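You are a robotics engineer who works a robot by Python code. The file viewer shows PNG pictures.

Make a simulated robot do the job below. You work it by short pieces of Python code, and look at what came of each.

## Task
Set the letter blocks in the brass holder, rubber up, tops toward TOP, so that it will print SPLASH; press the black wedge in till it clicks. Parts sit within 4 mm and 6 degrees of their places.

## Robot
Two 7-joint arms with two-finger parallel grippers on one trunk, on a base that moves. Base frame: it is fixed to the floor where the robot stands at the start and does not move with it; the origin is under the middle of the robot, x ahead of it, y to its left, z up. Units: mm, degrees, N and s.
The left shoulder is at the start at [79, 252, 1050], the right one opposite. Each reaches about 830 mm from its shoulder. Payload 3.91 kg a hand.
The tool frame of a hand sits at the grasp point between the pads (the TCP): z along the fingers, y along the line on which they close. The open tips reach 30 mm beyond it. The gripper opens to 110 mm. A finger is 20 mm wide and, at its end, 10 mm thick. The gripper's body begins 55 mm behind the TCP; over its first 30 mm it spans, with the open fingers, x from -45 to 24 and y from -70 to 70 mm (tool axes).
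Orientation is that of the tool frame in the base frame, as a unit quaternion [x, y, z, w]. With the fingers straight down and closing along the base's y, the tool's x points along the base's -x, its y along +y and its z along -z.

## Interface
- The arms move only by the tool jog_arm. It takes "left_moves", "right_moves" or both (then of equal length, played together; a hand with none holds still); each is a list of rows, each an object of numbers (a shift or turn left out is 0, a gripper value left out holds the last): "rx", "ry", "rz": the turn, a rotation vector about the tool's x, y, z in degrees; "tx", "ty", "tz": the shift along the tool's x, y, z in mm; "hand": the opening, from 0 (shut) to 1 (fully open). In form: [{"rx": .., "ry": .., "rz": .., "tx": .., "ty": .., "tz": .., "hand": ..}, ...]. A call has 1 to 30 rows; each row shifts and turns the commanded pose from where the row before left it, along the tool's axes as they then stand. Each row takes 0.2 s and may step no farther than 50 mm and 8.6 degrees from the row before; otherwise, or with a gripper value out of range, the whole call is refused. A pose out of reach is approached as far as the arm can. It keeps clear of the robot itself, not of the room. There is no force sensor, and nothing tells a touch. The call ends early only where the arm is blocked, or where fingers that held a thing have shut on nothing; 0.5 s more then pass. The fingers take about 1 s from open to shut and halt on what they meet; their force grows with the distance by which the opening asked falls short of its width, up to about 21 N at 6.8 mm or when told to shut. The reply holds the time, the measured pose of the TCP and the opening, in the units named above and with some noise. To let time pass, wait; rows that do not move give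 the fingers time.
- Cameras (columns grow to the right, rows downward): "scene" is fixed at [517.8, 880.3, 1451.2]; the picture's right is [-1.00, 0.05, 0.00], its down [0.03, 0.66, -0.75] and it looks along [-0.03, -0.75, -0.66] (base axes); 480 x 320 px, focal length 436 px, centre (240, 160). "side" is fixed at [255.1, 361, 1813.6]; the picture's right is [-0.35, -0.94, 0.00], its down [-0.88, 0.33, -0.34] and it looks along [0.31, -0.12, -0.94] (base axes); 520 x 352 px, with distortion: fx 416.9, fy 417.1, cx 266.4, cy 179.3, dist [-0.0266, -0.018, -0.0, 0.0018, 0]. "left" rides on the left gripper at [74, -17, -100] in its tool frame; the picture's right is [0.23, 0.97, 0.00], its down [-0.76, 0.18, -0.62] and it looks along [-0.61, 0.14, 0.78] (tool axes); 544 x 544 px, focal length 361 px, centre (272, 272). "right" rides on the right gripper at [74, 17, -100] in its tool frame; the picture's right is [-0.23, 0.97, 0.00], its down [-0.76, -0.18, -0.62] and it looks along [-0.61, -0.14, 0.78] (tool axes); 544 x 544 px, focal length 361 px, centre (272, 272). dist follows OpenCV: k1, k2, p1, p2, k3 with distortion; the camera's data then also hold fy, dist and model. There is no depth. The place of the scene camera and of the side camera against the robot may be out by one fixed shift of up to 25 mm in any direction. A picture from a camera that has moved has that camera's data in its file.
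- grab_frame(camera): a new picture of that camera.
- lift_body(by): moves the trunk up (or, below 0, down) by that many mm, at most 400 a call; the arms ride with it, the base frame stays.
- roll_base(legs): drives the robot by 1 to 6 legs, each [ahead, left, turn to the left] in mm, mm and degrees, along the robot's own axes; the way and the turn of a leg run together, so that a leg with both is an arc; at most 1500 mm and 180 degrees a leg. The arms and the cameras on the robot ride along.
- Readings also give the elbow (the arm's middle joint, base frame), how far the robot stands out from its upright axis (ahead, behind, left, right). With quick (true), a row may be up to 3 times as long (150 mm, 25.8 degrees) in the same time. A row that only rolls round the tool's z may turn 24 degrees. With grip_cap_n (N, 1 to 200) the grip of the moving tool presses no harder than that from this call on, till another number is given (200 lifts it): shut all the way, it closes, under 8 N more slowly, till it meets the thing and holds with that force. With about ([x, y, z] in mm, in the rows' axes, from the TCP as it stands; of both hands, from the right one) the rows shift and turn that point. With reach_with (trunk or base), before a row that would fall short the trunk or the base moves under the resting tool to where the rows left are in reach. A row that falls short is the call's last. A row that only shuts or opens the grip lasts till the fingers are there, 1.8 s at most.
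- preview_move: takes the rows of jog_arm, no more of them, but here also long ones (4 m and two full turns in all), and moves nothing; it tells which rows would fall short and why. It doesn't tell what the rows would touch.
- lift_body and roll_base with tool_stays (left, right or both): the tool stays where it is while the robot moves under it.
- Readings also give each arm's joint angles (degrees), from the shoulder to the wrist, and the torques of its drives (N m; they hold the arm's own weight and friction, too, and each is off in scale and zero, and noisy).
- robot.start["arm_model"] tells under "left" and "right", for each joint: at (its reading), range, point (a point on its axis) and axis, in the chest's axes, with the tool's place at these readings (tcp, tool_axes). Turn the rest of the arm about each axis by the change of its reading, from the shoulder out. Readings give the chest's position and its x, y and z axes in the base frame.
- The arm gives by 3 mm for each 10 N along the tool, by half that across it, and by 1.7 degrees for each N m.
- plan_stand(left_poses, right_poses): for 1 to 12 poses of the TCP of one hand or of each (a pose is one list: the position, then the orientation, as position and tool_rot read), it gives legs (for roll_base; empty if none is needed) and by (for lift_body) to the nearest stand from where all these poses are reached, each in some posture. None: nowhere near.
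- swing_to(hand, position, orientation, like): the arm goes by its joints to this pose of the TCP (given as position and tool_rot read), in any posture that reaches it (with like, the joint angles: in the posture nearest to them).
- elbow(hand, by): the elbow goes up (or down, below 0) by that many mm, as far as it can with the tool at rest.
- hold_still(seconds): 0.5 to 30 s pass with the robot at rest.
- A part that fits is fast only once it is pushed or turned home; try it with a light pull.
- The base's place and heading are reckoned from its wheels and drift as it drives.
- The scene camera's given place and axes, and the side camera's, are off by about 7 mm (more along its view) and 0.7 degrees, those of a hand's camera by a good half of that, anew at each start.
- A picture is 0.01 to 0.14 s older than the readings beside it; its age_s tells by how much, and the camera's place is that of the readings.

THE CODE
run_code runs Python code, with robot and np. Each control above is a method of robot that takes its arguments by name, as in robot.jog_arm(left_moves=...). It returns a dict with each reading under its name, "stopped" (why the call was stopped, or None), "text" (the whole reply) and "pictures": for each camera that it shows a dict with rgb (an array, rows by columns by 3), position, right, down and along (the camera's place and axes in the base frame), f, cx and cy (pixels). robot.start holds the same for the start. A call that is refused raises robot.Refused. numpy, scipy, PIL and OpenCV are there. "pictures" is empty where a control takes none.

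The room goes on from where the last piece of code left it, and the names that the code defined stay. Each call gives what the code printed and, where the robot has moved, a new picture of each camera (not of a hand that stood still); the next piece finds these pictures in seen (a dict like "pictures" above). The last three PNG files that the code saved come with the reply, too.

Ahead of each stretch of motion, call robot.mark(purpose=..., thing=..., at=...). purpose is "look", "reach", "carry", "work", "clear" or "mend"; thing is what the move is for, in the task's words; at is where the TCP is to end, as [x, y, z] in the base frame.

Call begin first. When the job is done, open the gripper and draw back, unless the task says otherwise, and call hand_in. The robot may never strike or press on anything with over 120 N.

Request:
begin()

```text
The code runs in /workdir/runs/start0.
time: 0.0
left_position: [255.9, 262.4, 1139.8]
left_tool_rot: [0.001, 1.0, 0.0, 0.0]
left_gripper_width: 110.0
left_joint angles: [38.3, 126.4, 45.4, 129.0, -30.0, 97.1, -122.7]
left_joint torques: [3.86, 6.74, 4.06, -5.74, -0.03, 0.01, -0.04]
left_elbow: [81.6, 505.9, 1269.2]
right_position: [342.2, -328.5, 1076.5]
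right_tool_rot: [0.0, 1.0, -0.001, 0.0]
right_gripper_width: 110.0
right_joint angles: [29.1, 119.1, 33.9, 125.0, -49.7, 94.3, -133.5]
right_joint torques: [7.28, 9.42, 5.21, -3.95, 0.0, -0.05, 0.05]
right_elbow: [116.6, -533.9, 1227.1]
trunk travel left (down, up): [-312.0, 203.0]
robot x, y, heading: [-0.5, 4.6, 0.0]
stands out: [407.0, 314.0, 583.0, 614.0]
chest position: [63.2, -0.5, 1060.0]
chest axes: [[0.8388, 0.0, -0.5445], [0.0, 1.0, 0.0], [0.5445, 0.0, 0.8388]]
at 0 s; pictures: scene, right, left, side
```

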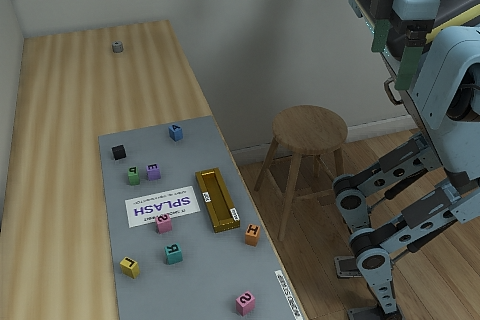

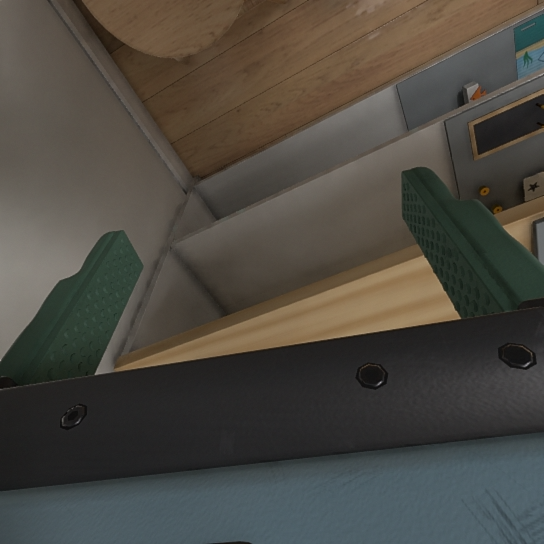

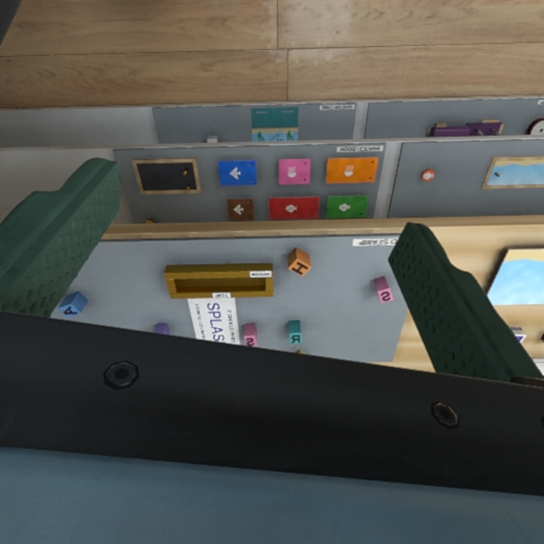

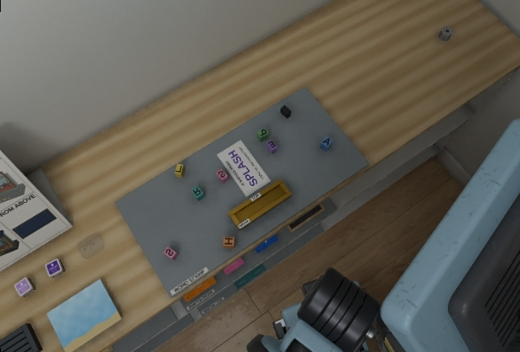

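```python
from PIL import Image
import cv2
print(robot.start.keys())
P=robot.start['pictures']
for k,v in P.items():
    print(k,{a:(b if a!='rgb' else b.shape) for a,b in v.items()})
def crop(pic,box,s,name):
    im=Image.fromarray(pic['rgb']).crop(box)
    im=im.resize((int(im.width*s),int(im.height*s)),Image.LANCZOS); im.save(name)
crop(P['scene'],(80,100,320,320),5,'a.png')
crop(P['side'],(110,70,380,310),4.5,'b.png')
crop(P['left'],(40,210,420,380),3.5,'c.png')
print(robot.start['arm_model'])
```

```text
dict_keys(['stopped', 'text', 'time', 'left_position', 'left_tool_rot', 'left_gripper_width', 'left_joint angles', 'left_joint torques', 'left_elbow', 'right_position', 'right_tool_rot', 'right_gripper_width', 'right_joint angles', 'right_joint torques', 'right_elbow', 'trunk travel left (down, up)', 'robot x, y, heading', 'stands out', 'chest position', 'chest axes', 'pictures', 'arm_model'])
scene {'position': array([ 517.8,  880.3, 1451.2]), 'right': array([-0.9989,  0.0462,  0.    ]), 'down': array([ 0.0304,  0.6566, -0.7536]), 'along': array([-0.0348, -0.7528, -0.6573]), 'f': 435.9, 'cx': 240.0, 'cy': 160.0, 'age_s': 0.039, 'rgb': (320, 480, 3)}
right {'position': array([ 269.1, -312.3, 1175.6]), 'right': array([ 0.2263,  0.9741, -0.0016]), 'down': array([ 0.7619, -0.176 ,  0.6233]), 'along': array([ 0.6069, -0.1424, -0.7819]), 'f': 361.1, 'cx': 272.0, 'cy': 272.0, 'age_s': 0.053, 'rgb': (544, 544, 3)}
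left {'position': array([ 181.8,  244.7, 1238.9]), 'right': array([-2.258e-01,  9.742e-01, -3.000e-04]), 'down': array([0.7627, 0.177 , 0.622 ]), 'along': array([ 0.6059,  0.1402, -0.7831]), 'f': 361.1, 'cx': 272.0, 'cy': 272.0, 'age_s': 0.026, 'rgb': (544, 544, 3)}
side {'position': array([ 255.1,  361. , 1813.6]), 'right': array([-0.3531, -0.9356,  0.    ]), 'down': array([-0.8813,  0.3326, -0.3358]), 'along': array([ 0.3141, -0.1186, -0.9419]), 'f': 416.9, 'cx': 266.4, 'cy': 179.3, 'fy': 417.1, 'dist': array([-0.0266, -0.018 , -0.    ,  0.0018,  0.    ]), 'model': 'radial', 'age_s': 0.054, 'rgb': (352, 520, 3)}
{'left': {'at': [38.32, 126.36, 45.45, 129.0, -30.01, 97.07, -122.69], 'range': [[-66.0, 170.0], [-23.0, 147.0], [-147.0, 147.0], [2.0, 144.0], [-164.0, 164.0], [-115.0, 115.0], [-172.0, 172.0]], 'point': [[20.0, 182.0, 0.0], [20.0, 252.0, 0.0], [-16.7, 332.4, 46.4], [-96.5, 507.3, 181.3], [-63.8, 436.1, 247.8], [16.1, 261.6, 330.3], [46.1, 261.6, 284.2]], 'axis': [[0.0, -1.0, 0.0], [0.7845, 0.0, 0.6201], [0.3676, -0.8054, -0.4651], [0.9094, 0.4159, -0.0014], [-0.3825, 0.8351, -0.3954], [0.7058, 0.5402, 0.4583], [-0.5447, 0.0002, 0.8386]], 'slides': [False, False, False, False, False, False, False], 'tcp': [119.6, 261.6, 171.0], 'tool_axes': [[-0.8386, -0.0002, -0.5447], [0.0, 1.0, -0.0003], [0.5447, -0.0002, -0.8386]]}, 'right': {'at': [29.11, 119.08, 33.95, 125.02, -49.75, 94.27, -133.47], 'range': [[-66.0, 170.0], [-23.0, 147.0], [-147.0, 147.0], [2.0, 144.0], [-164.0, 164.0], [-115.0, 115.0], [-172.0, 172.0]], 'point': [[20.0, -182.0, 0.0], [20.0, -252.0, 0.0], [-3.6, -339.3, 42.4], [-44.1, -534.7, 166.2], [11.1, -480.4, 233.8], [122.8, -329.2, 324.9], [152.7, -329.2, 278.8]], 'axis': [[0.0, -1.0, 0.0], [-0.8737, 0.0, -0.4865], [-0.2365, -0.8739, 0.4247], [-0.8406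, 0.4032, 0.3617], [0.5348, 0.7238, 0.4361], [-0.6087, 0.6879, -0.3952], [0.5445, 0.0, -0.8387]], 'slides': [False, False, False, False, False, False, False], 'tcp': [226.3, -329.2, 165.5], 'tool_axes': [[-0.8387, -0.0001, -0.5445], [0.0, 1.0, 0.0], [0.5445, 0.0, -0.8387]]}}
at 0 s; pictures: a.png, b.png, c.png
```

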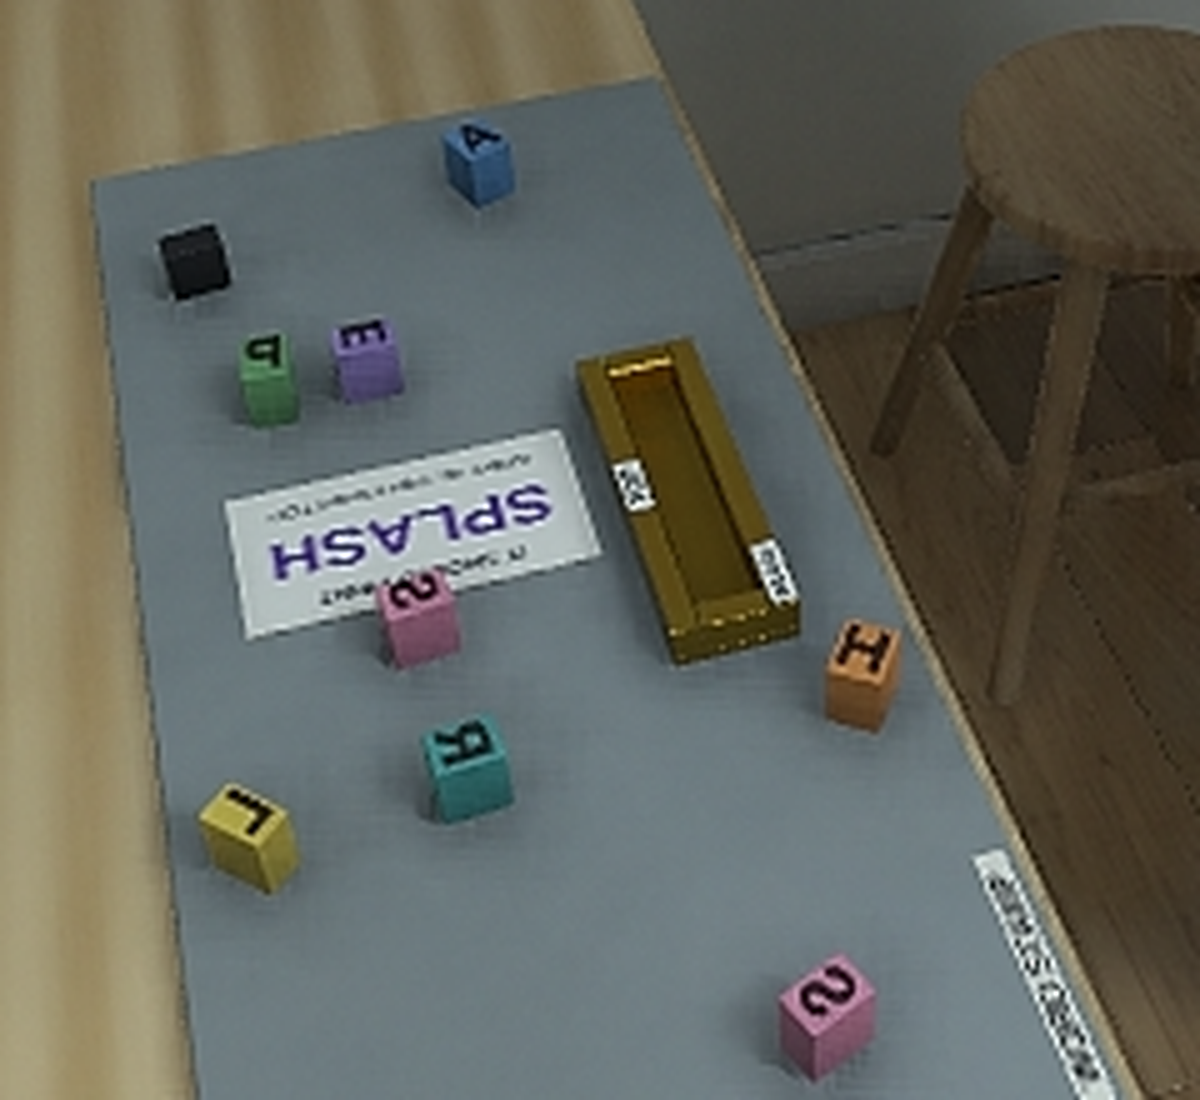

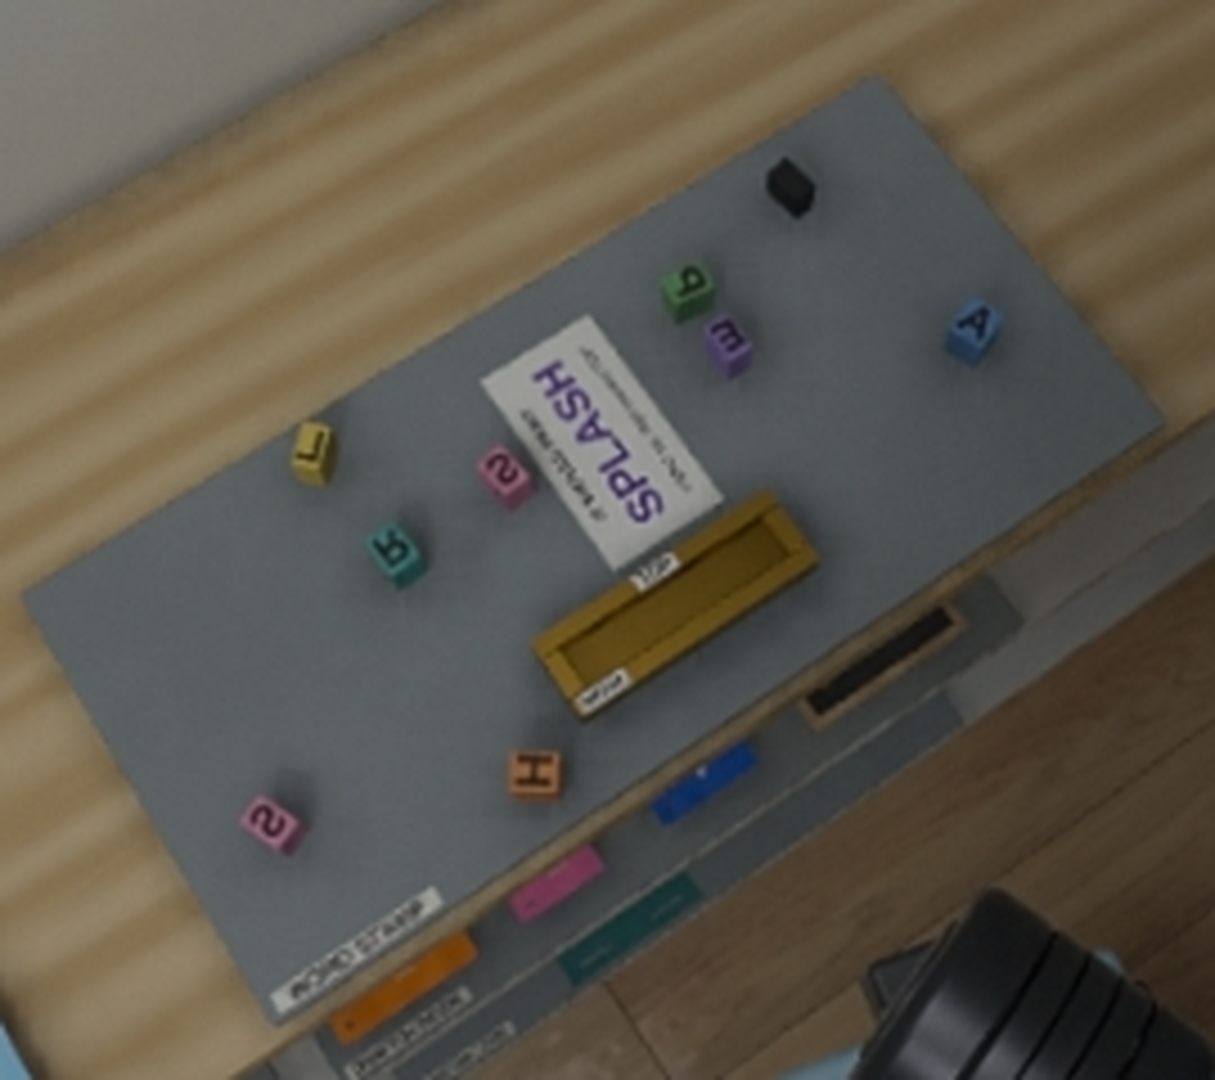

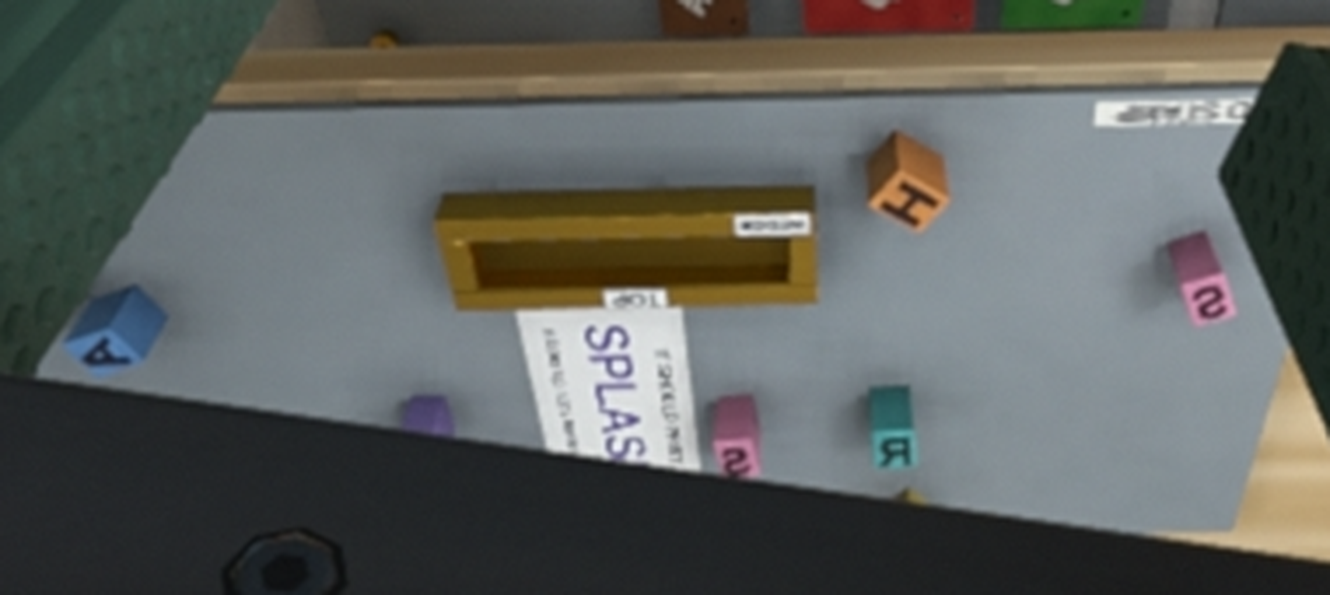

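```python
from scipy.spatial.transform import Rotation as Rot
from scipy.optimize import least_squares
def camR(p): return np.array([p['right'],p['down'],p['along']],float)
def ray(p,uv):
    uv=np.array(uv,float)
    if p.get('dist') is not None:
        K=np.array([[p['f'],0,p['cx']],[0,p.get('fy',p['f']),p['cy']],[0,0,1]])
        x,y=cv2.undistortPoints(uv.reshape(1,1,2),K,np.array(p['dist'],float)).ravel()
    else:
        x,y=(uv[0]-p['cx'])/p['f'],(uv[1]-p['cy'])/p['f']
    d=np.array([x,y,1])@camR(p); return np.array(p['position'],float),d/np.linalg.norm(d)
def proj(p,X):
    X=np.atleast_2d(np.array(X,float)); c=(X-p['position'])@camR(p).T
    x=c[:,0]/c[:,2]; y=c[:,1]/c[:,2]
    if p.get('dist') is not None:
        k1,k2,p1,p2,k3=p['dist']; r2=x*x+y*y; k=1+k1*r2+k2*r2**2+k3*r2**3
        x,y=x*k+2*p1*x*y+p2*(r2+2*x*x), y*k+p1*(r2+2*y*y)+2*p2*x*y
    return np.c_[x*p['f']+p['cx'],y*p.get('fy',p['f'])+p['cy']]
def onz(p,uv,z):
    o,d=ray(p,uv); return o+d*(z-o[2])/d[2]
def tri(obs):
    A=np.zeros((3,3));b=np.zeros(3)
    for p,uv in obs:
        o,d=ray(p,uv); M=np.eye(3)-np.outer(d,d); A+=M;b+=M@o
    X=np.linalg.solve(A,b)
    return X,[np.round(proj(p,X)[0]-uv,1) for p,uv in obs]
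np.set_printoptions(precision=1,suppress=True)
sc=lambda u,v:(P['scene'],np.array([80+u/5,100+v/5]))
sd=lambda u,v:(P['side'],np.array([110+u/4.5,70+v/4.5]))
lf=lambda u,v:(P['left'],np.array([40+u/3.5,210+v/3.5]))
pts={'h_far_right':[sc(575,360),sd(770,490),lf(455,308)],
'h_near_right':[sc(692,338),sd(820,555),lf(437,222)],
'h_near_left':[sc(800,608),sd(580,716),lf(815,212)],
'h_far_left':[sc(670,635),sd(533,648),lf(818,302)],
'H':[sc(864,648),sd(533,770),lf(910,203)],
'S1':[sc(827,988),sd(268,820),lf(1210,303)],
'S2':[sc(413,592),sd(502,468),lf(738,462)],
'R':[sc(463,742),sd(391,547),lf(895,450)],
'A':[sc(480,137),sd(977,322),lf(103,350)],
'L':[sc(244,810),sd(313,443)],
'P':[sc(264,350),sd(690,281)],
'E':[sc(363,334),sd(727,335)],
'W':[sc(190,238),sd(792,180)],
'mat_far_right':[sc(92,182),sd(875,75)],
'mat_near_right':[sc(657,77),sd(1167,425)],
'mat_far_left':[sd(22,597),lf(1234,528)],
'card1':[sc(560,428),sd(724,497),lf(517,312)],
'card2':[sc(226,501),sd(588,316)],
'card3':[sc(247,638),sd(481,379)],
}
for k,o in pts.items():
    print(k,*tri(o), '| 2:',tri(o[:2])[0])
```

```text
h_far_right [580.3 189.9 822.8] [array([ 0.8, -1.6]), array([ 3.2, -3.9]), array([ 9.6, -3.1])] | 2: [577.3 200.3 825.3]
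h_near_right [532.1 179.3 824.4] [array([-0.1, -1.8]), array([ 3.1, -3. ]), array([ 9.5, -2.9])] | 2: [529.6 189.  826.6]
h_near_left [494.5 332.6 820.4] [array([-1.1, -1. ]), array([ 3.7, -3.3]), array([ 9.5, -2.8])] | 2: [490.6 343.1 828.1]
h_far_left [541.6 344.5 821.6] [array([ 0.1, -1.1]), array([ 3.2, -4.2]), array([ 8.7, -3.3])] | 2: [537.3 354.  827. ]
H [472.4 365.8 833.7] [array([-1. , -0.4]), array([ 3.8, -3.3]), array([ 9.1, -2.3])] | 2: [468.8 375.8 842.9]
S1 [495.1 505.3 835.3] [array([-2. ,  0.1]), array([ 3.7, -2.9]), array([ 8.3, -1.9])] | 2: [490.7 513.  846.5]
S2 [639.2 328.  834.5] [array([-0.9, -1.9]), array([ 3.1, -2.9]), array([ 8. , -3.2])] | 2: [634.6 337.7 838.9]
R [616.5 399.5 833.6] [array([-1.5, -1.3]), array([ 3.5, -2.8]), array([ 7.9, -2.5])] | 2: [611.2 409.2 841.4]
A [627.9  44.2 836. ] [array([ 1.1, -2.1]), array([ 3.1, -3.2]), array([11. , -2.9])] | 2: [626.5  54.1 835.4]
L [684.3 432.  839.4] [array([0.1, 0.1]), array([-0. , -0.1])] | 2: [684.3 432.  839.4]
P [707.7 199.3 836.3] [array([1.3, 0.5]), array([-0.2, -1.1])] | 2: [707.7 199.3 836.3]
E [667.6 191.6 836.9] [array([1.1, 0.5]), array([-0.1, -1. ])] | 2: [667.6 191.6 836.9]
W [751.4 118.8 831.8] [array([1.6, 0.7]), array([-0.3, -1.4])] | 2: [751.4 118.8 831.8]
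mat_far_right [817.5  35.5 800.8] [array([1.5, 0.7]), array([-0.3, -1.4])] | 2: [817.5  35.5 800.8]
mat_near_right [542.4 -34.  803.5] [array([2.4, 1. ]), array([-0.3, -2.5])] | 2: [542.4 -34.  803.5]
mat_far_left [677.7 608.9 797.8] [array([ 2.5, -3.3]), array([ 5.3, -1.7])] | 2: [677.7 608.9 797.8]
card1 [588.9 214.9 808.8] [array([-0.2, -2.2]), array([ 2.8, -3.2]), array([ 9. , -3.6])] | 2: [585.6 224.3 809.9]
card2 [719.6 259.  808.8] [array([1.1, 0.4]), array([-0.1, -0.9])] | 2: [719.6 259.  808.8]
card3 [702.1 331.  808.9] [array([0.5, 0.2]), array([-0. , -0.4])] | 2: [702.1 331.  808.9]
at 0 s; pictures: none, as the robot has not moved
```

```python
def grab(cam,n=6):
    rs=[robot.grab_frame(camera=cam) for i in range(n)]
    ps=[r['pictures'][cam] for r in rs]
    p=dict(ps[-1]); p['rgb']=np.mean([q['rgb'].astype(float) for q in ps],0).round().astype(np.uint8)
    for k in ['position','right','down','along']:
        p[k]=np.mean([q[k] for q in ps],0)
    p['rs']=[{k:v for k,v in r.items() if k!='pictures'} for r in rs]
    p['sd']=np.std([q['position'] for q in ps],0)
    return p
P0={c:grab(c,10) for c in ['scene','side','left']}
print(P0['left']['rs'][-1], P0['left']['sd'],P0['left']['position'])
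def rect(p,z,c,half,s,ang=0):
    # top view: picture up = direction ang (deg) in base, picture left = +90 deg
    hw,hh=half if hasattr(half,'__len__') else (half,half)
    a=np.radians(ang); up=np.array([np.cos(a),np.sin(a),0]); rt=np.array([np.sin(a),-np.cos(a),0])
    W,H=int(2*hw*s),int(2*hh*s)
    jj,ii=np.meshgrid(np.arange(W),np.arange(H))
    X=np.array([c[0],c[1],z])+((jj.ravel()-W/2)/s)[:,None]*rt-((ii.ravel()-H/2)/s)[:,None]*up
    uv=(proj(p,X)-0.5).astype(np.float32)
    return cv2.remap(p['rgb'],uv[:,0].reshape(H,W),uv[:,1].reshape(H,W),cv2.INTER_CUBIC)
Image.fromarray(rect(P0['side'],839,(610,290),(300,170),2.4,14)).save('a.png')
Image.fromarray(rect(P0['scene'],839,(610,290),(300,170),2.4,14)).save('b.png')
Image.fromarray(np.vstack([rect(P0[c],808,(645,278),(85,50),5,104) for c in P0])).save('c.png')
```

```text
{'stopped': None, 'text': 'taken', 'taken': ''} [0. 0. 0.] [ 181.8  244.7 1238.9]
at 0 s; pictures: a.png, b.png, c.png
```

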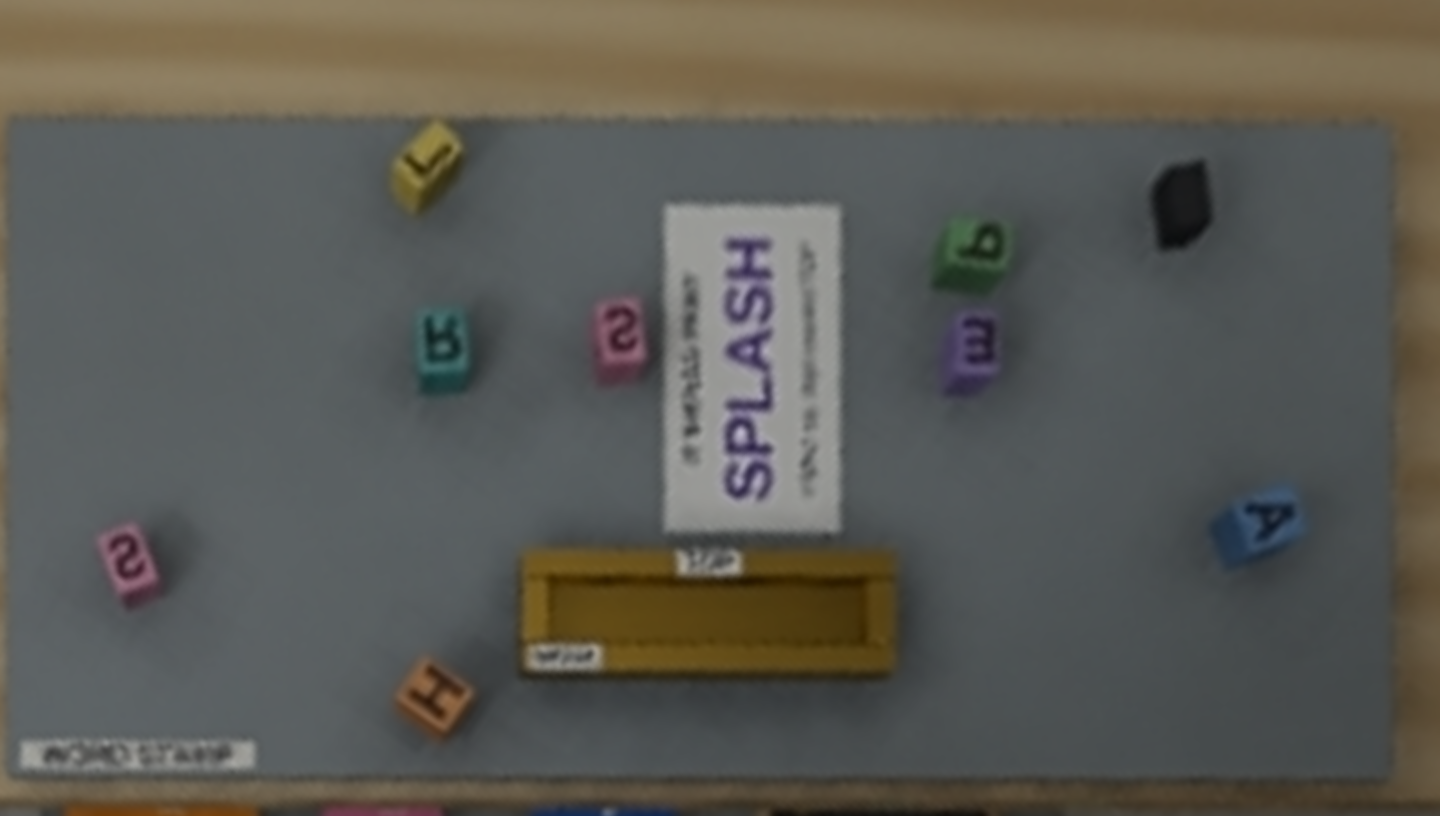

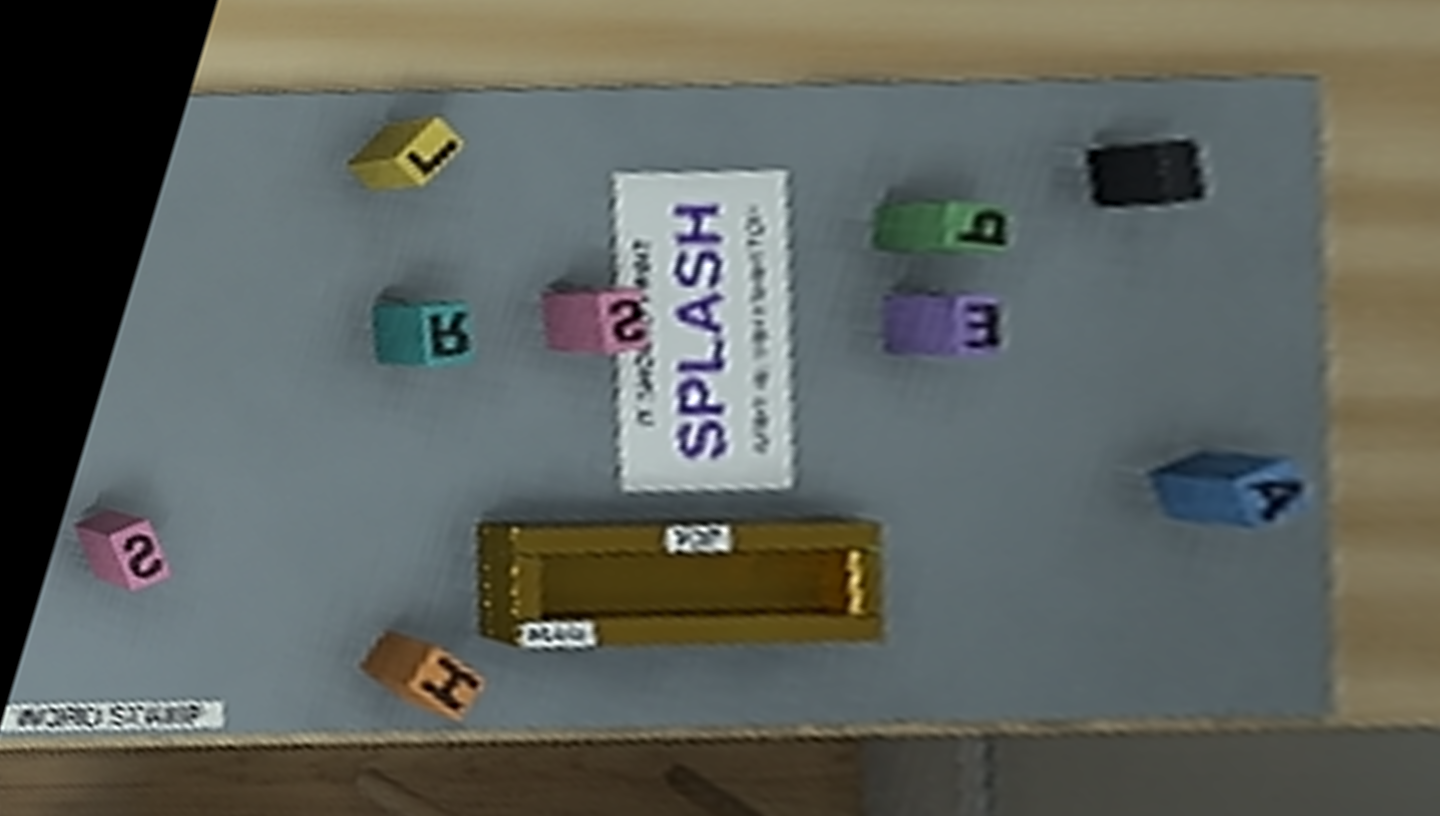

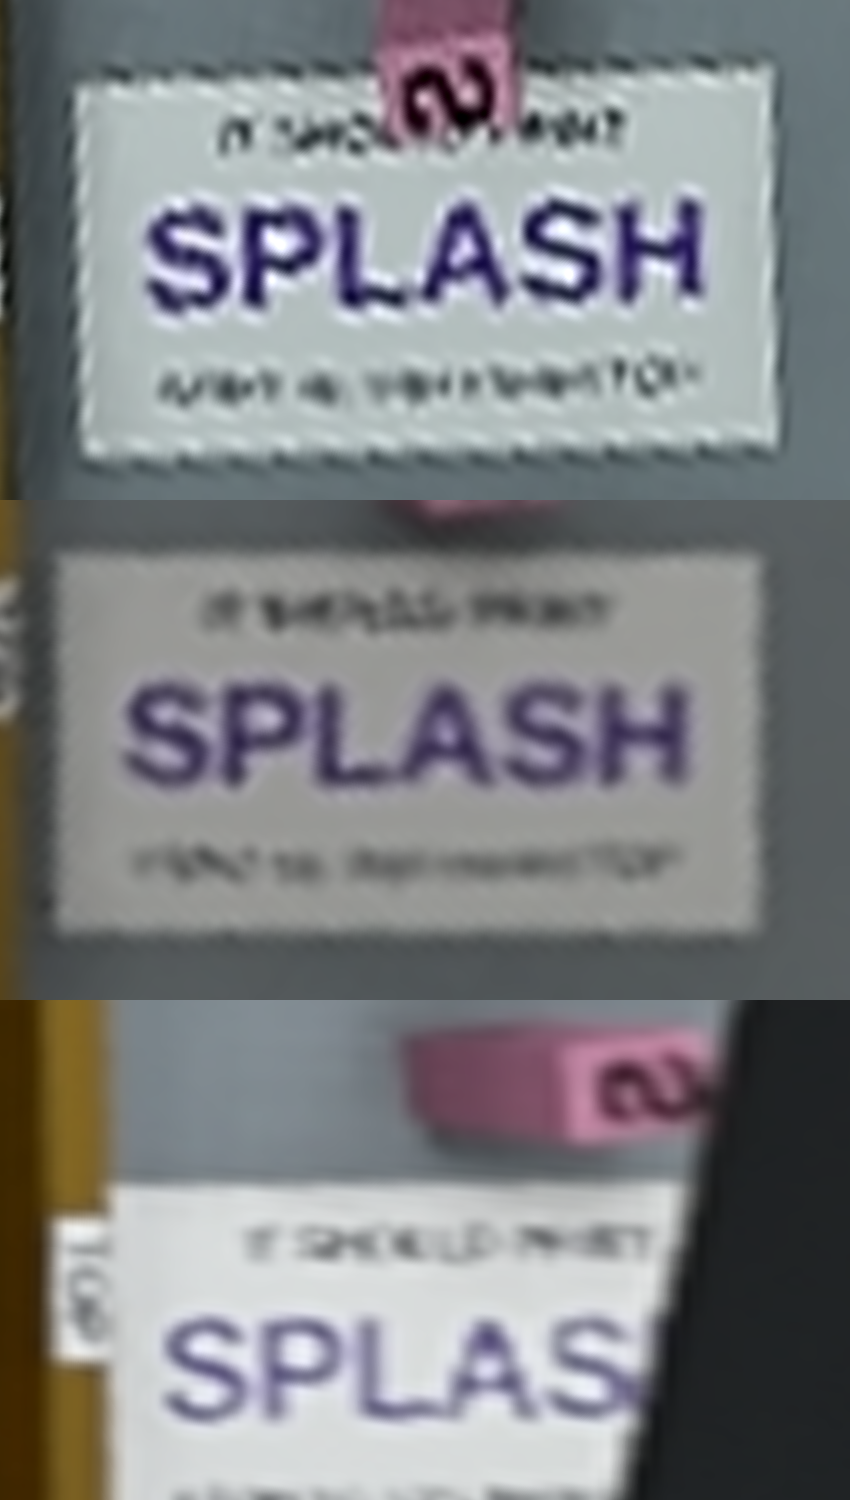

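```python
B0={k:tri(pts[k][:2])[0] for k in ['S1','S2','P','L','A','H','W']}
rows=[]
for c in ['side','scene']:
    rows.append(np.hstack([rect(P0[c],B0[k][2],B0[k],25,7,14) for k in ['S1','S2','P','L']]))
for c in ['side','scene']:
    rows.append(np.hstack([rect(P0[c],B0[k][2],B0[k],25,7,14) for k in ['A','H','W']]+[np.clip(rect(P0[c],B0['W'][2],B0['W'],25,7,14)*4.,0,255).astype(np.uint8)]))
Image.fromarray(np.vstack(rows)).save('a.png')
print([m for m in dir(robot) if not m.startswith('_')])
```

```text
['Refused', 'start']
at 0 s; pictures: a.png
```

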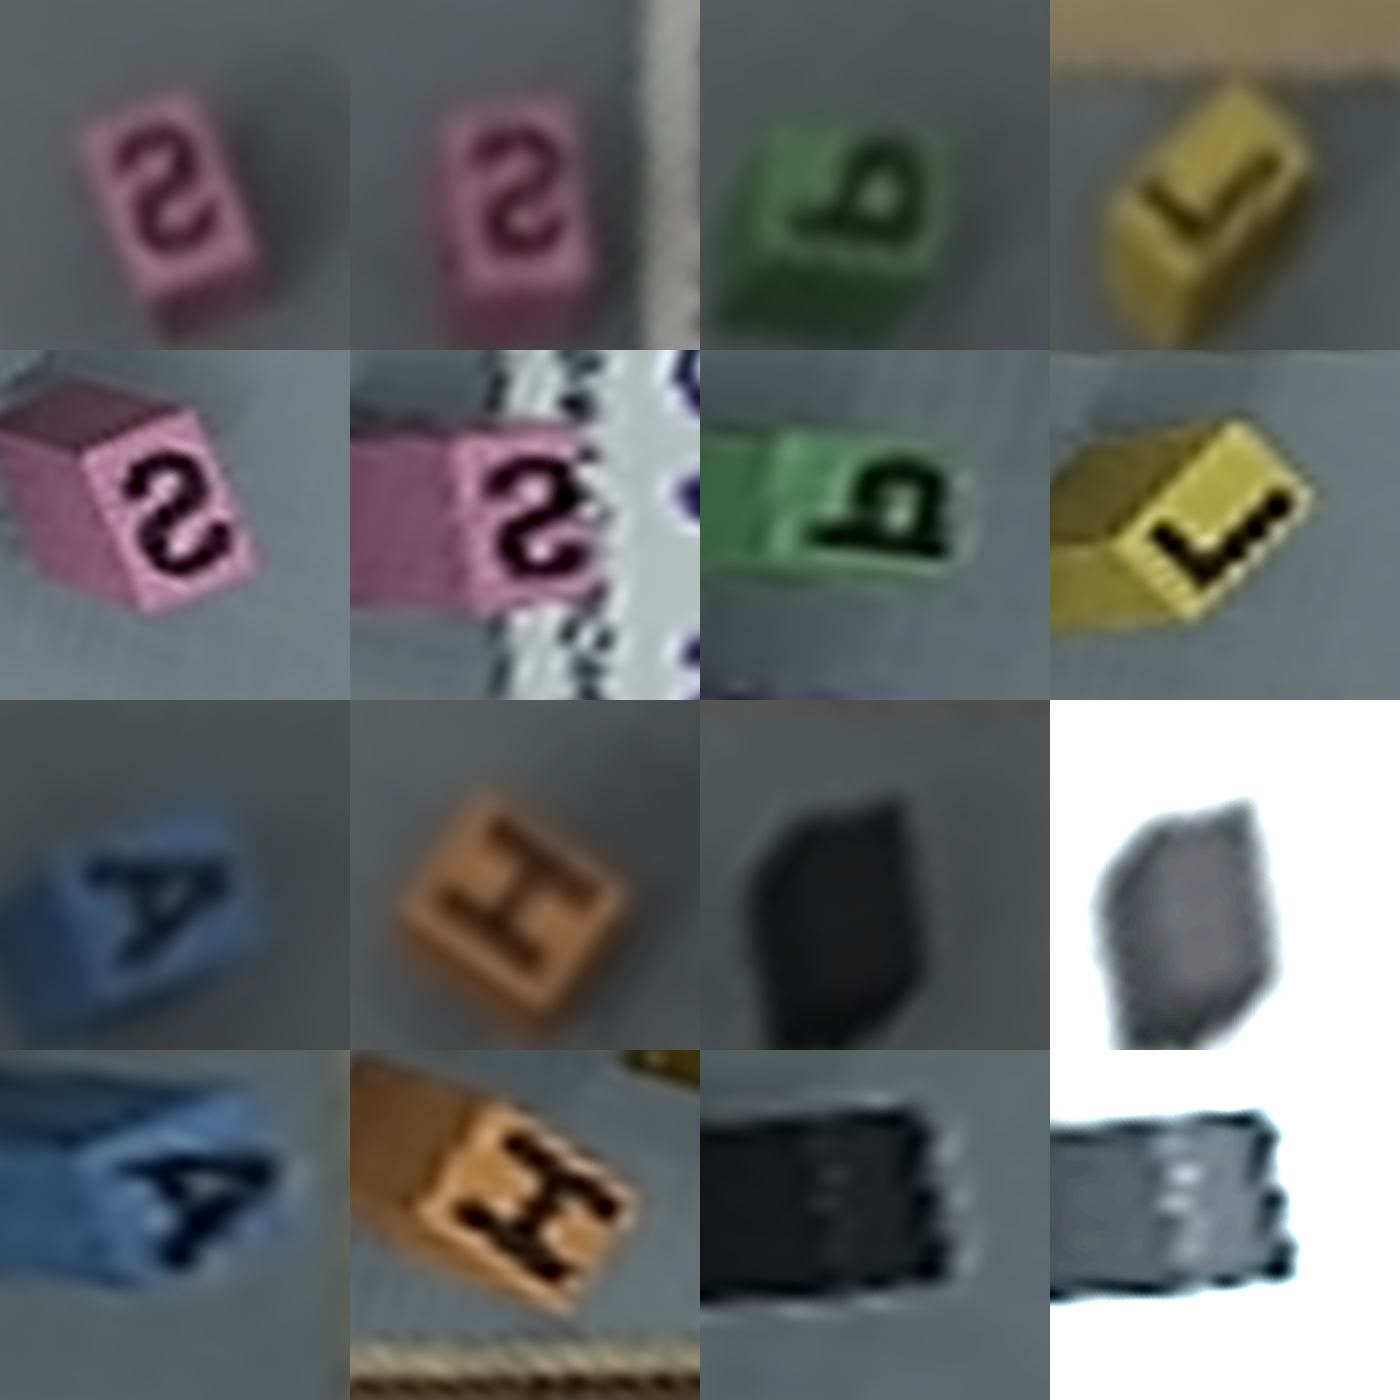

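```python
def Rdown(yaw):
    a=np.radians(yaw); x=np.array([np.cos(a),np.sin(a),0]); z=np.array([0,0,-1.]); return np.c_[x,np.cross(z,x),z]
def pose7(p,yaw): return [float(v) for v in list(p)+list(Rot.from_matrix(Rdown(yaw)).as_quat())]
ANG={'S1':22,'S2':7,'P':-96,'L':-44,'A':-65,'H':54,'W':7}
sh=np.array([4,-10,-5])
poses=[pose7([*(B0[k]+sh)[:2],850],284+ANG[k]) for k in ANG]+[pose7([*(B0['W']+sh)[:2],930],291),pose7([550,205,850],284),pose7([522,320,850],284)]
print(robot.plan_stand(left_poses=poses))
for nm,uv,z in [('foot',(336,258),20),('foot2',(350,310),20),('knee',(335,185),400),('knee2',(350,240),400),('stool',(310,128),450),('stool',(310,128),550),('stoolleg',(282,240),0),('stoolleg2',(257,190),0),('stoolleg3',(315,175),0)]:
    print(nm,onz(P0['scene'],uv,z))
print(onz(P0['left'],(140,224),795),onz(P0['left'],(380,219),795),onz(P0['left'],(520,216),795))
```

```text
{'stopped': None, 'text': 'legs: [[75.0, 0.0, 0.0], [0.0, 0.0, -30.0]]\nby: 0.0', 'legs': [[75.0, 0.0, 0.0], [0.0, 0.0, -30.0]], 'by': 0.0, 'pictures': {}}
foot [  88.5 -149.8   20. ]
foot2 [86.2 75.9 20. ]
knee [ 141.5 -177.7  400. ]
knee2 [146.1  60.3 400. ]
stool [ 189.4 -439.6  450. ]
stool [ 222.2 -307.7  550. ]
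stoolleg [ 288.9 -264.9    0. ]
stoolleg2 [ 371.1 -564.     0. ]
stoolleg3 [  81.1 -653.8    0. ]
[482.8 121.9 795. ] [398.3 450.6 795. ] [349.6 639.2 795. ]
at 0 s; pictures: scene, side
```

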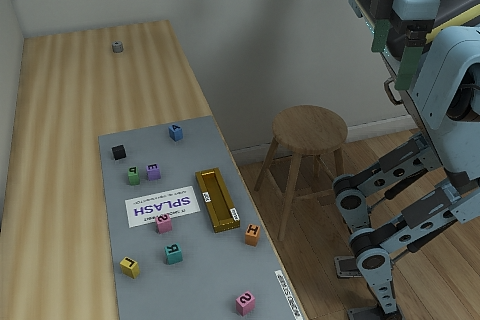

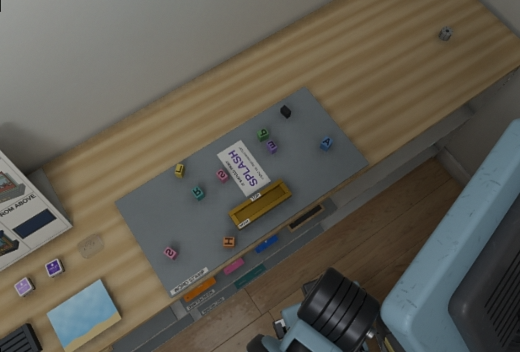

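```python
AM=robot.start['arm_model']['left']
def fk(q,chest_p,chest_ax):
    R=np.eye(3);t=np.zeros(3); el=None
    for i in range(7):
        Ri=Rot.from_rotvec(np.radians(q[i]-AM['at'][i])*np.array(AM['axis'][i])).as_matrix(); p=np.array(AM['point'][i])
        if i==3: el=R@p+t
        t=R@(p-Ri@p)+t; R=R@Ri
    C=np.array(chest_ax).T
    return C@(R@AM['tcp']+t)+chest_p, C@R@np.array(AM['tool_axes']).T, C@el+chest_p
st=robot.start
print(fk(st['left_joint angles'],st['chest position'],st['chest axes']))
def rowbetween(p0,R0,p1,R1,hand=None):
    t=R0.T@(np.array(p1)-p0); r=np.degrees(Rot.from_matrix(R0.T@R1).as_rotvec())
    d=dict(tx=t[0],ty=t[1],tz=t[2],rx=r[0],ry=r[1],rz=r[2])
    d={k:round(float(v),4) for k,v in d.items()}
    if hand is not None: d['hand']=float(hand)
    return d
for dx in [100,140,180]:
    p=np.array(st['left_position']);R=Rdown(180);rows=[];names=[]
    for k in ['S1','P','L','A','S2','H','W']:
        for (xy,z,yaw) in [((B0[k]+sh)[:2],920,284+ANG[k]),((B0[k]+sh)[:2],850,284+ANG[k]),((537,262),900,284)]:
            p1=np.array([xy[0]-dx,xy[1],z]);R1=Rdown(yaw)
            rows.append(rowbetween(p,R,p1,R1));p,R=p1,R1;names.append(k)
    r=robot.preview_move(left_moves=rows); print(dx,r['text'])
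```

```text
(array([ 256.6,  261.2, 1138.1]), array([[-1., -0., -0.],
       [-0.,  1.,  0.],
       [ 0.,  0., -1.]]), array([  81.1,  506.7, 1264.8]))
100 every row is in reach
140 every row is in reach
180 left hand would fall short: row 16, 17, 18 (row 16: joint 4 at its end (1 is at the shoulder); short by 45.0 mm and 19.0 degrees; another posture of the arm reaches the last pose; with reach_with the robot looks for a place from which the rows are in reach)
at 0 s; pictures: scene, side
```

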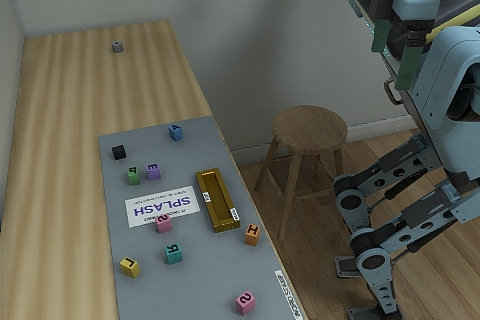

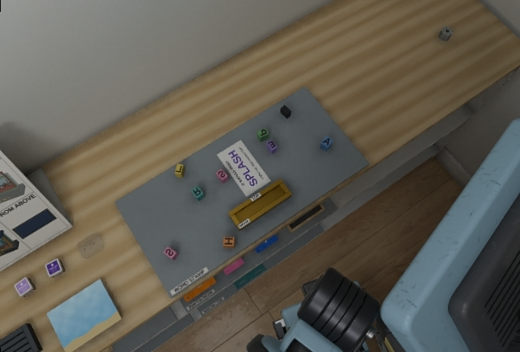

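```python
VIEWS=[]
def log(r,tag):
    global LAST
    LAST=r
    print(tag,'t',r['time'],'stop',r['stopped'],'pos',r['left_position'],'rot',r['left_tool_rot'],'w',r['left_gripper_width'])
    print('   q',r['left_joint angles'],'tau',r['left_joint torques'],'chest',r['chest position'],'base',r['robot x, y, heading'])
robot.mark(purpose='reach',thing='letter block S',at=[366,262,1140])
r=robot.roll_base(legs=[[110,0,0]]); print(r['text']); log(r,'roll')
v=grab('left',6); v['r']=r; v['tag']='roll'; VIEWS.append(v)
print(v['position'])
```

```text
time: 1.5
left_position: [364.3, 262.4, 1139.0]
left_tool_rot: [0.001, 1.0, 0.0, 0.0]
left_gripper_width: 110.0
left_joint angles: [38.3, 126.4, 45.4, 129.0, -30.0, 97.1, -122.7]
left_joint torques: [3.89, 6.55, 4.21, -6.01, 0.03, 0.04, -0.06]
left_elbow: [190.0, 506.3, 1263.5]
right_position: [451.9, -328.2, 1076.1]
right_tool_rot: [0.0, 1.0, -0.001, 0.0]
right_gripper_width: 110.0
right_joint angles: [29.1, 119.1, 33.9, 125.0, -49.8, 94.3, -133.5]
right_joint torques: [7.12, 9.27, 5.12, -4.11, 0.0, 0.03, 0.04]
right_elbow: [224.1, -533.9, 1222.5]
trunk travel left (down, up): [-312.0, 203.0]
robot x, y, heading: [110.0, -2.0, -0.1]
stands out: [408.0, 313.0, 583.0, 614.0]
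chest position: [170.2, 0.3, 1060.9]
chest axes: [[0.8383, 0.0005, -0.5453], [-0.0006, 1.0, 0.0], [0.5453, 0.0003, 0.8383]]
roll t 1.5 stop None pos [364.3, 262.4, 1139.0] rot [0.001, 1.0, 0.0, 0.0] w 110.0
   q [38.3, 126.4, 45.4, 129.0, -30.0, 97.1, -122.7] tau [3.89, 6.55, 4.21, -6.01, 0.03, 0.04, -0.06] chest [170.2, 0.3, 1060.9] base [110.0, -2.0, -0.1]
[ 291.3  243.5 1239. ]
at 2 s; pictures: scene, right, left, side
```

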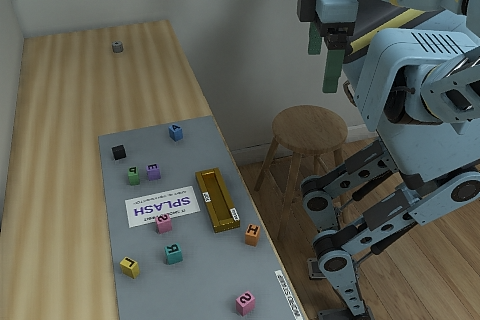

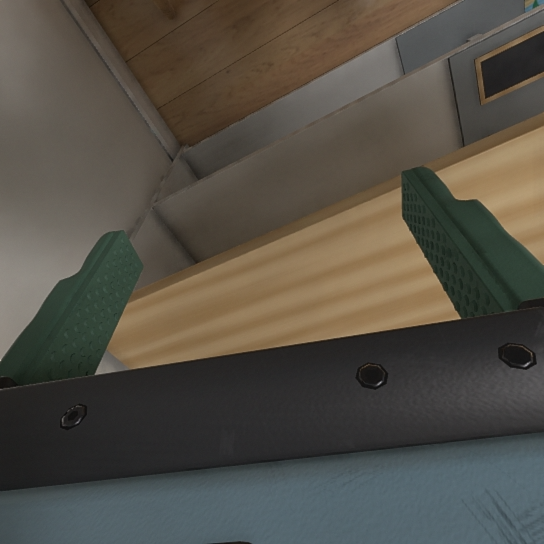

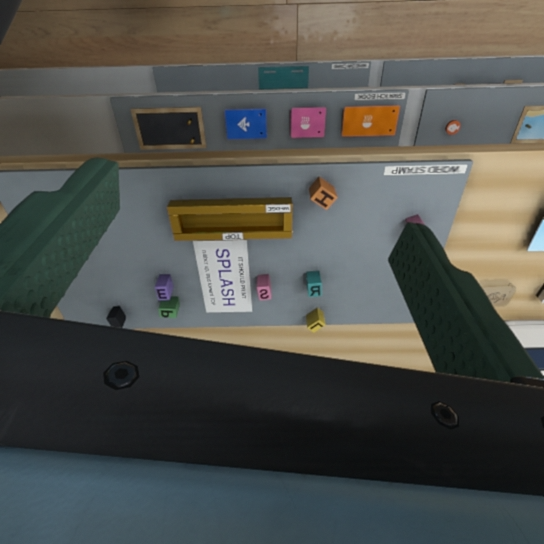

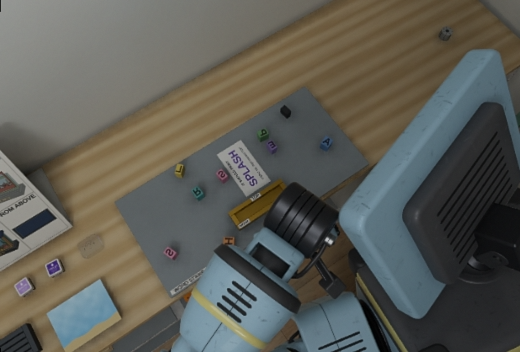

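```python
from scipy.interpolate import PchipInterpolator
# nominal mount of the left camera
az=np.arctan2(0.2258,0.9742); el=np.arcsin(0.6220)
Rm=np.array([[np.sin(az),np.cos(az),0],[-np.cos(el)*np.cos(az),np.cos(el)*np.sin(az),-np.sin(el)],[-np.sin(el)*np.cos(az),np.sin(el)*np.sin(az),np.cos(el)]])
tm=np.array([74,-17.1,-100.])
def orth(M):
    u,s,vt=np.linalg.svd(M); return u@vt
def toolpose(p):
    R=orth(camR(p)).T@Rm; return np.array(p['position'])-R@tm,R
def yawof(R): return np.degrees(np.arctan2(R[1,0],R[0,0]))%360
p_,R_=toolpose(VIEWS[-1]); print(p_,yawof(R_),np.degrees(R_[:2,2]))
CMD={'p':p_.copy(),'R':Rdown(yawof(R_)),'yaw':yawof(R_),'w':110.}
def path(wps,speed=35,turn=7.5,nmin=2,ease=True):
    """wps: list of (x,y,z,yaw,width); smooth rows from the commanded pose"""
    A=np.array([[*CMD['p'],CMD['yaw'],CMD['w']]]+[list(w) for w in wps],float)
    c=np.maximum(np.maximum(np.linalg.norm(np.diff(A[:,:3],axis=0),axis=1)/speed,abs(np.diff(A[:,3]))/turn),0.3)
    s=np.r_[0,np.cumsum(c)]; f=PchipInterpolator(s,A)
    n=max(nmin,int(np.ceil(s[-1])))
    while True:
        w=np.ones(n)
        if ease and n>2: w[0]=w[-1]=0.55
        Q=f(np.r_[0,np.cumsum(w)]/w.sum()*s[-1])
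        if np.linalg.norm(np.diff(Q[:,:3],axis=0),axis=1).max()<=min(49,speed*1.35) and abs(np.diff(Q[:,3])).max()<=8.5: break
        n+=1
    return Q
def play(Q,tag,hand=True,n=6,**kw):
    rows=[];p,R=CMD['p'],CMD['R']
    for q in Q[1:]:
        R1=Rdown(q[3]); rows.append(rowbetween(p,R,q[:3],R1,min(1,q[4]/110) if hand and abs(Q[:,4]-Q[0,4]).max()>0.01 else None)); p,R=q[:3].copy(),R1
    r=robot.jog_arm(left_moves=rows,**kw)
    CMD.update(p=p,R=R,yaw=Q[-1,3],w=Q[-1,4])
    return after(r,tag,n)
def after(r,tag,n=6):
    log(r,tag)
    v=grab('left',n); v['r']={k:x for k,x in r.items() if k!='pictures'}; v['tag']=tag; v['cmd']=dict(CMD); VIEWS.append(v)
    p,R=toolpose(v)
    print('   view',len(VIEWS)-1,'tool',np.round(p,2).tolist(),'yaw %.2f'%yawof(R),'tilt',np.round(np.degrees(R[:2,2]),2).tolist(),'err',np.round(p-CMD['p'],2).tolist())
    return v
Q=path([(637,322,935,291,50)])
print(Q)
robot.mark(purpose='reach',thing='letter block S',at=[639,328,853])
k=len(Q)//2-1
v=play(Q[:k+1],'way1'); Image.fromarray(v['rgb']).resize((1088,1088),Image.LANCZOS).save('a.png')
if LAST['stopped'] is None:
    v=play(Q[k:],'hoverS2'); Image.fromarray(v['rgb']).resize((1088,1088),Image.LANCZOS).save('b.png')
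```

```text
[ 365.3  260.8 1139. ] 180.19273557636402 [ 0. -0.]
[[ 365.3  260.8 1139.   180.2  110. ]
 [ 375.9  263.2 1131.1  184.5  107.7]
 [ 395.2  267.5 1116.6  192.4  103.4]
 [ 414.4  271.9 1102.1  200.2   99.1]
 [ 433.7  276.2 1087.7  208.1   94.9]
 [ 453.   280.5 1073.2  215.9   90.6]
 [ 472.2  284.9 1058.7  223.8   86.4]
 [ 491.5  289.2 1044.2  231.7   82.1]
 [ 510.8  293.6 1029.8  239.5   77.9]
 [ 530.   297.9 1015.3  247.4   73.6]
 [ 549.3  302.2 1000.8  255.2   69.4]
 [ 568.6  306.6  986.4  263.1   65.1]
 [ 587.9  310.9  971.9  271.    60.9]
 [ 607.1  315.3  957.4  278.8   56.6]
 [ 626.4  319.6  943.   286.7   52.3]
 [ 637.   322.   935.   291.    50. ]]
way1 t 3.4 stop None pos [490.4, 289.5, 1043.3] rot [-0.433, 0.901, -0.001, 0.001] w 82.0
   q [22.9, 133.3, 28.5, 123.5, -47.0, 77.4, -84.9] tau [8.13, 6.17, 6.14, -4.24, -0.11, -0.11, 0.0] chest [169.8, 0.5, 1061.3] base [110.4, -2.0, -0.1]
   view 1 tool [490.93, 289.34, 1044.1] yaw 231.61 tilt [0.27, -0.05] err [-0.57, 0.11, -0.15]
hoverS2 t 5.8 stop None pos [637.2, 321.8, 935.2] rot [0.823, -0.568, 0.002, 0.001] w 48.9
   q [-10.9, 136.4, 36.3, 99.3, -59.6, 69.7, -34.5] tau [14.71, 4.67, 7.2, -3.59, -0.05, -0.03, -0.08] chest [171.3, 0.1, 1061.2] base [110.4, -2.0, -0.1]
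   view 2 tool [636.05, 322.62, 935.16] yaw 290.94 tilt [-0.02, -0.05] err [-0.95, 0.62, 0.16]
at 6 s; pictures: scene, left, side, a.png, b.png
```

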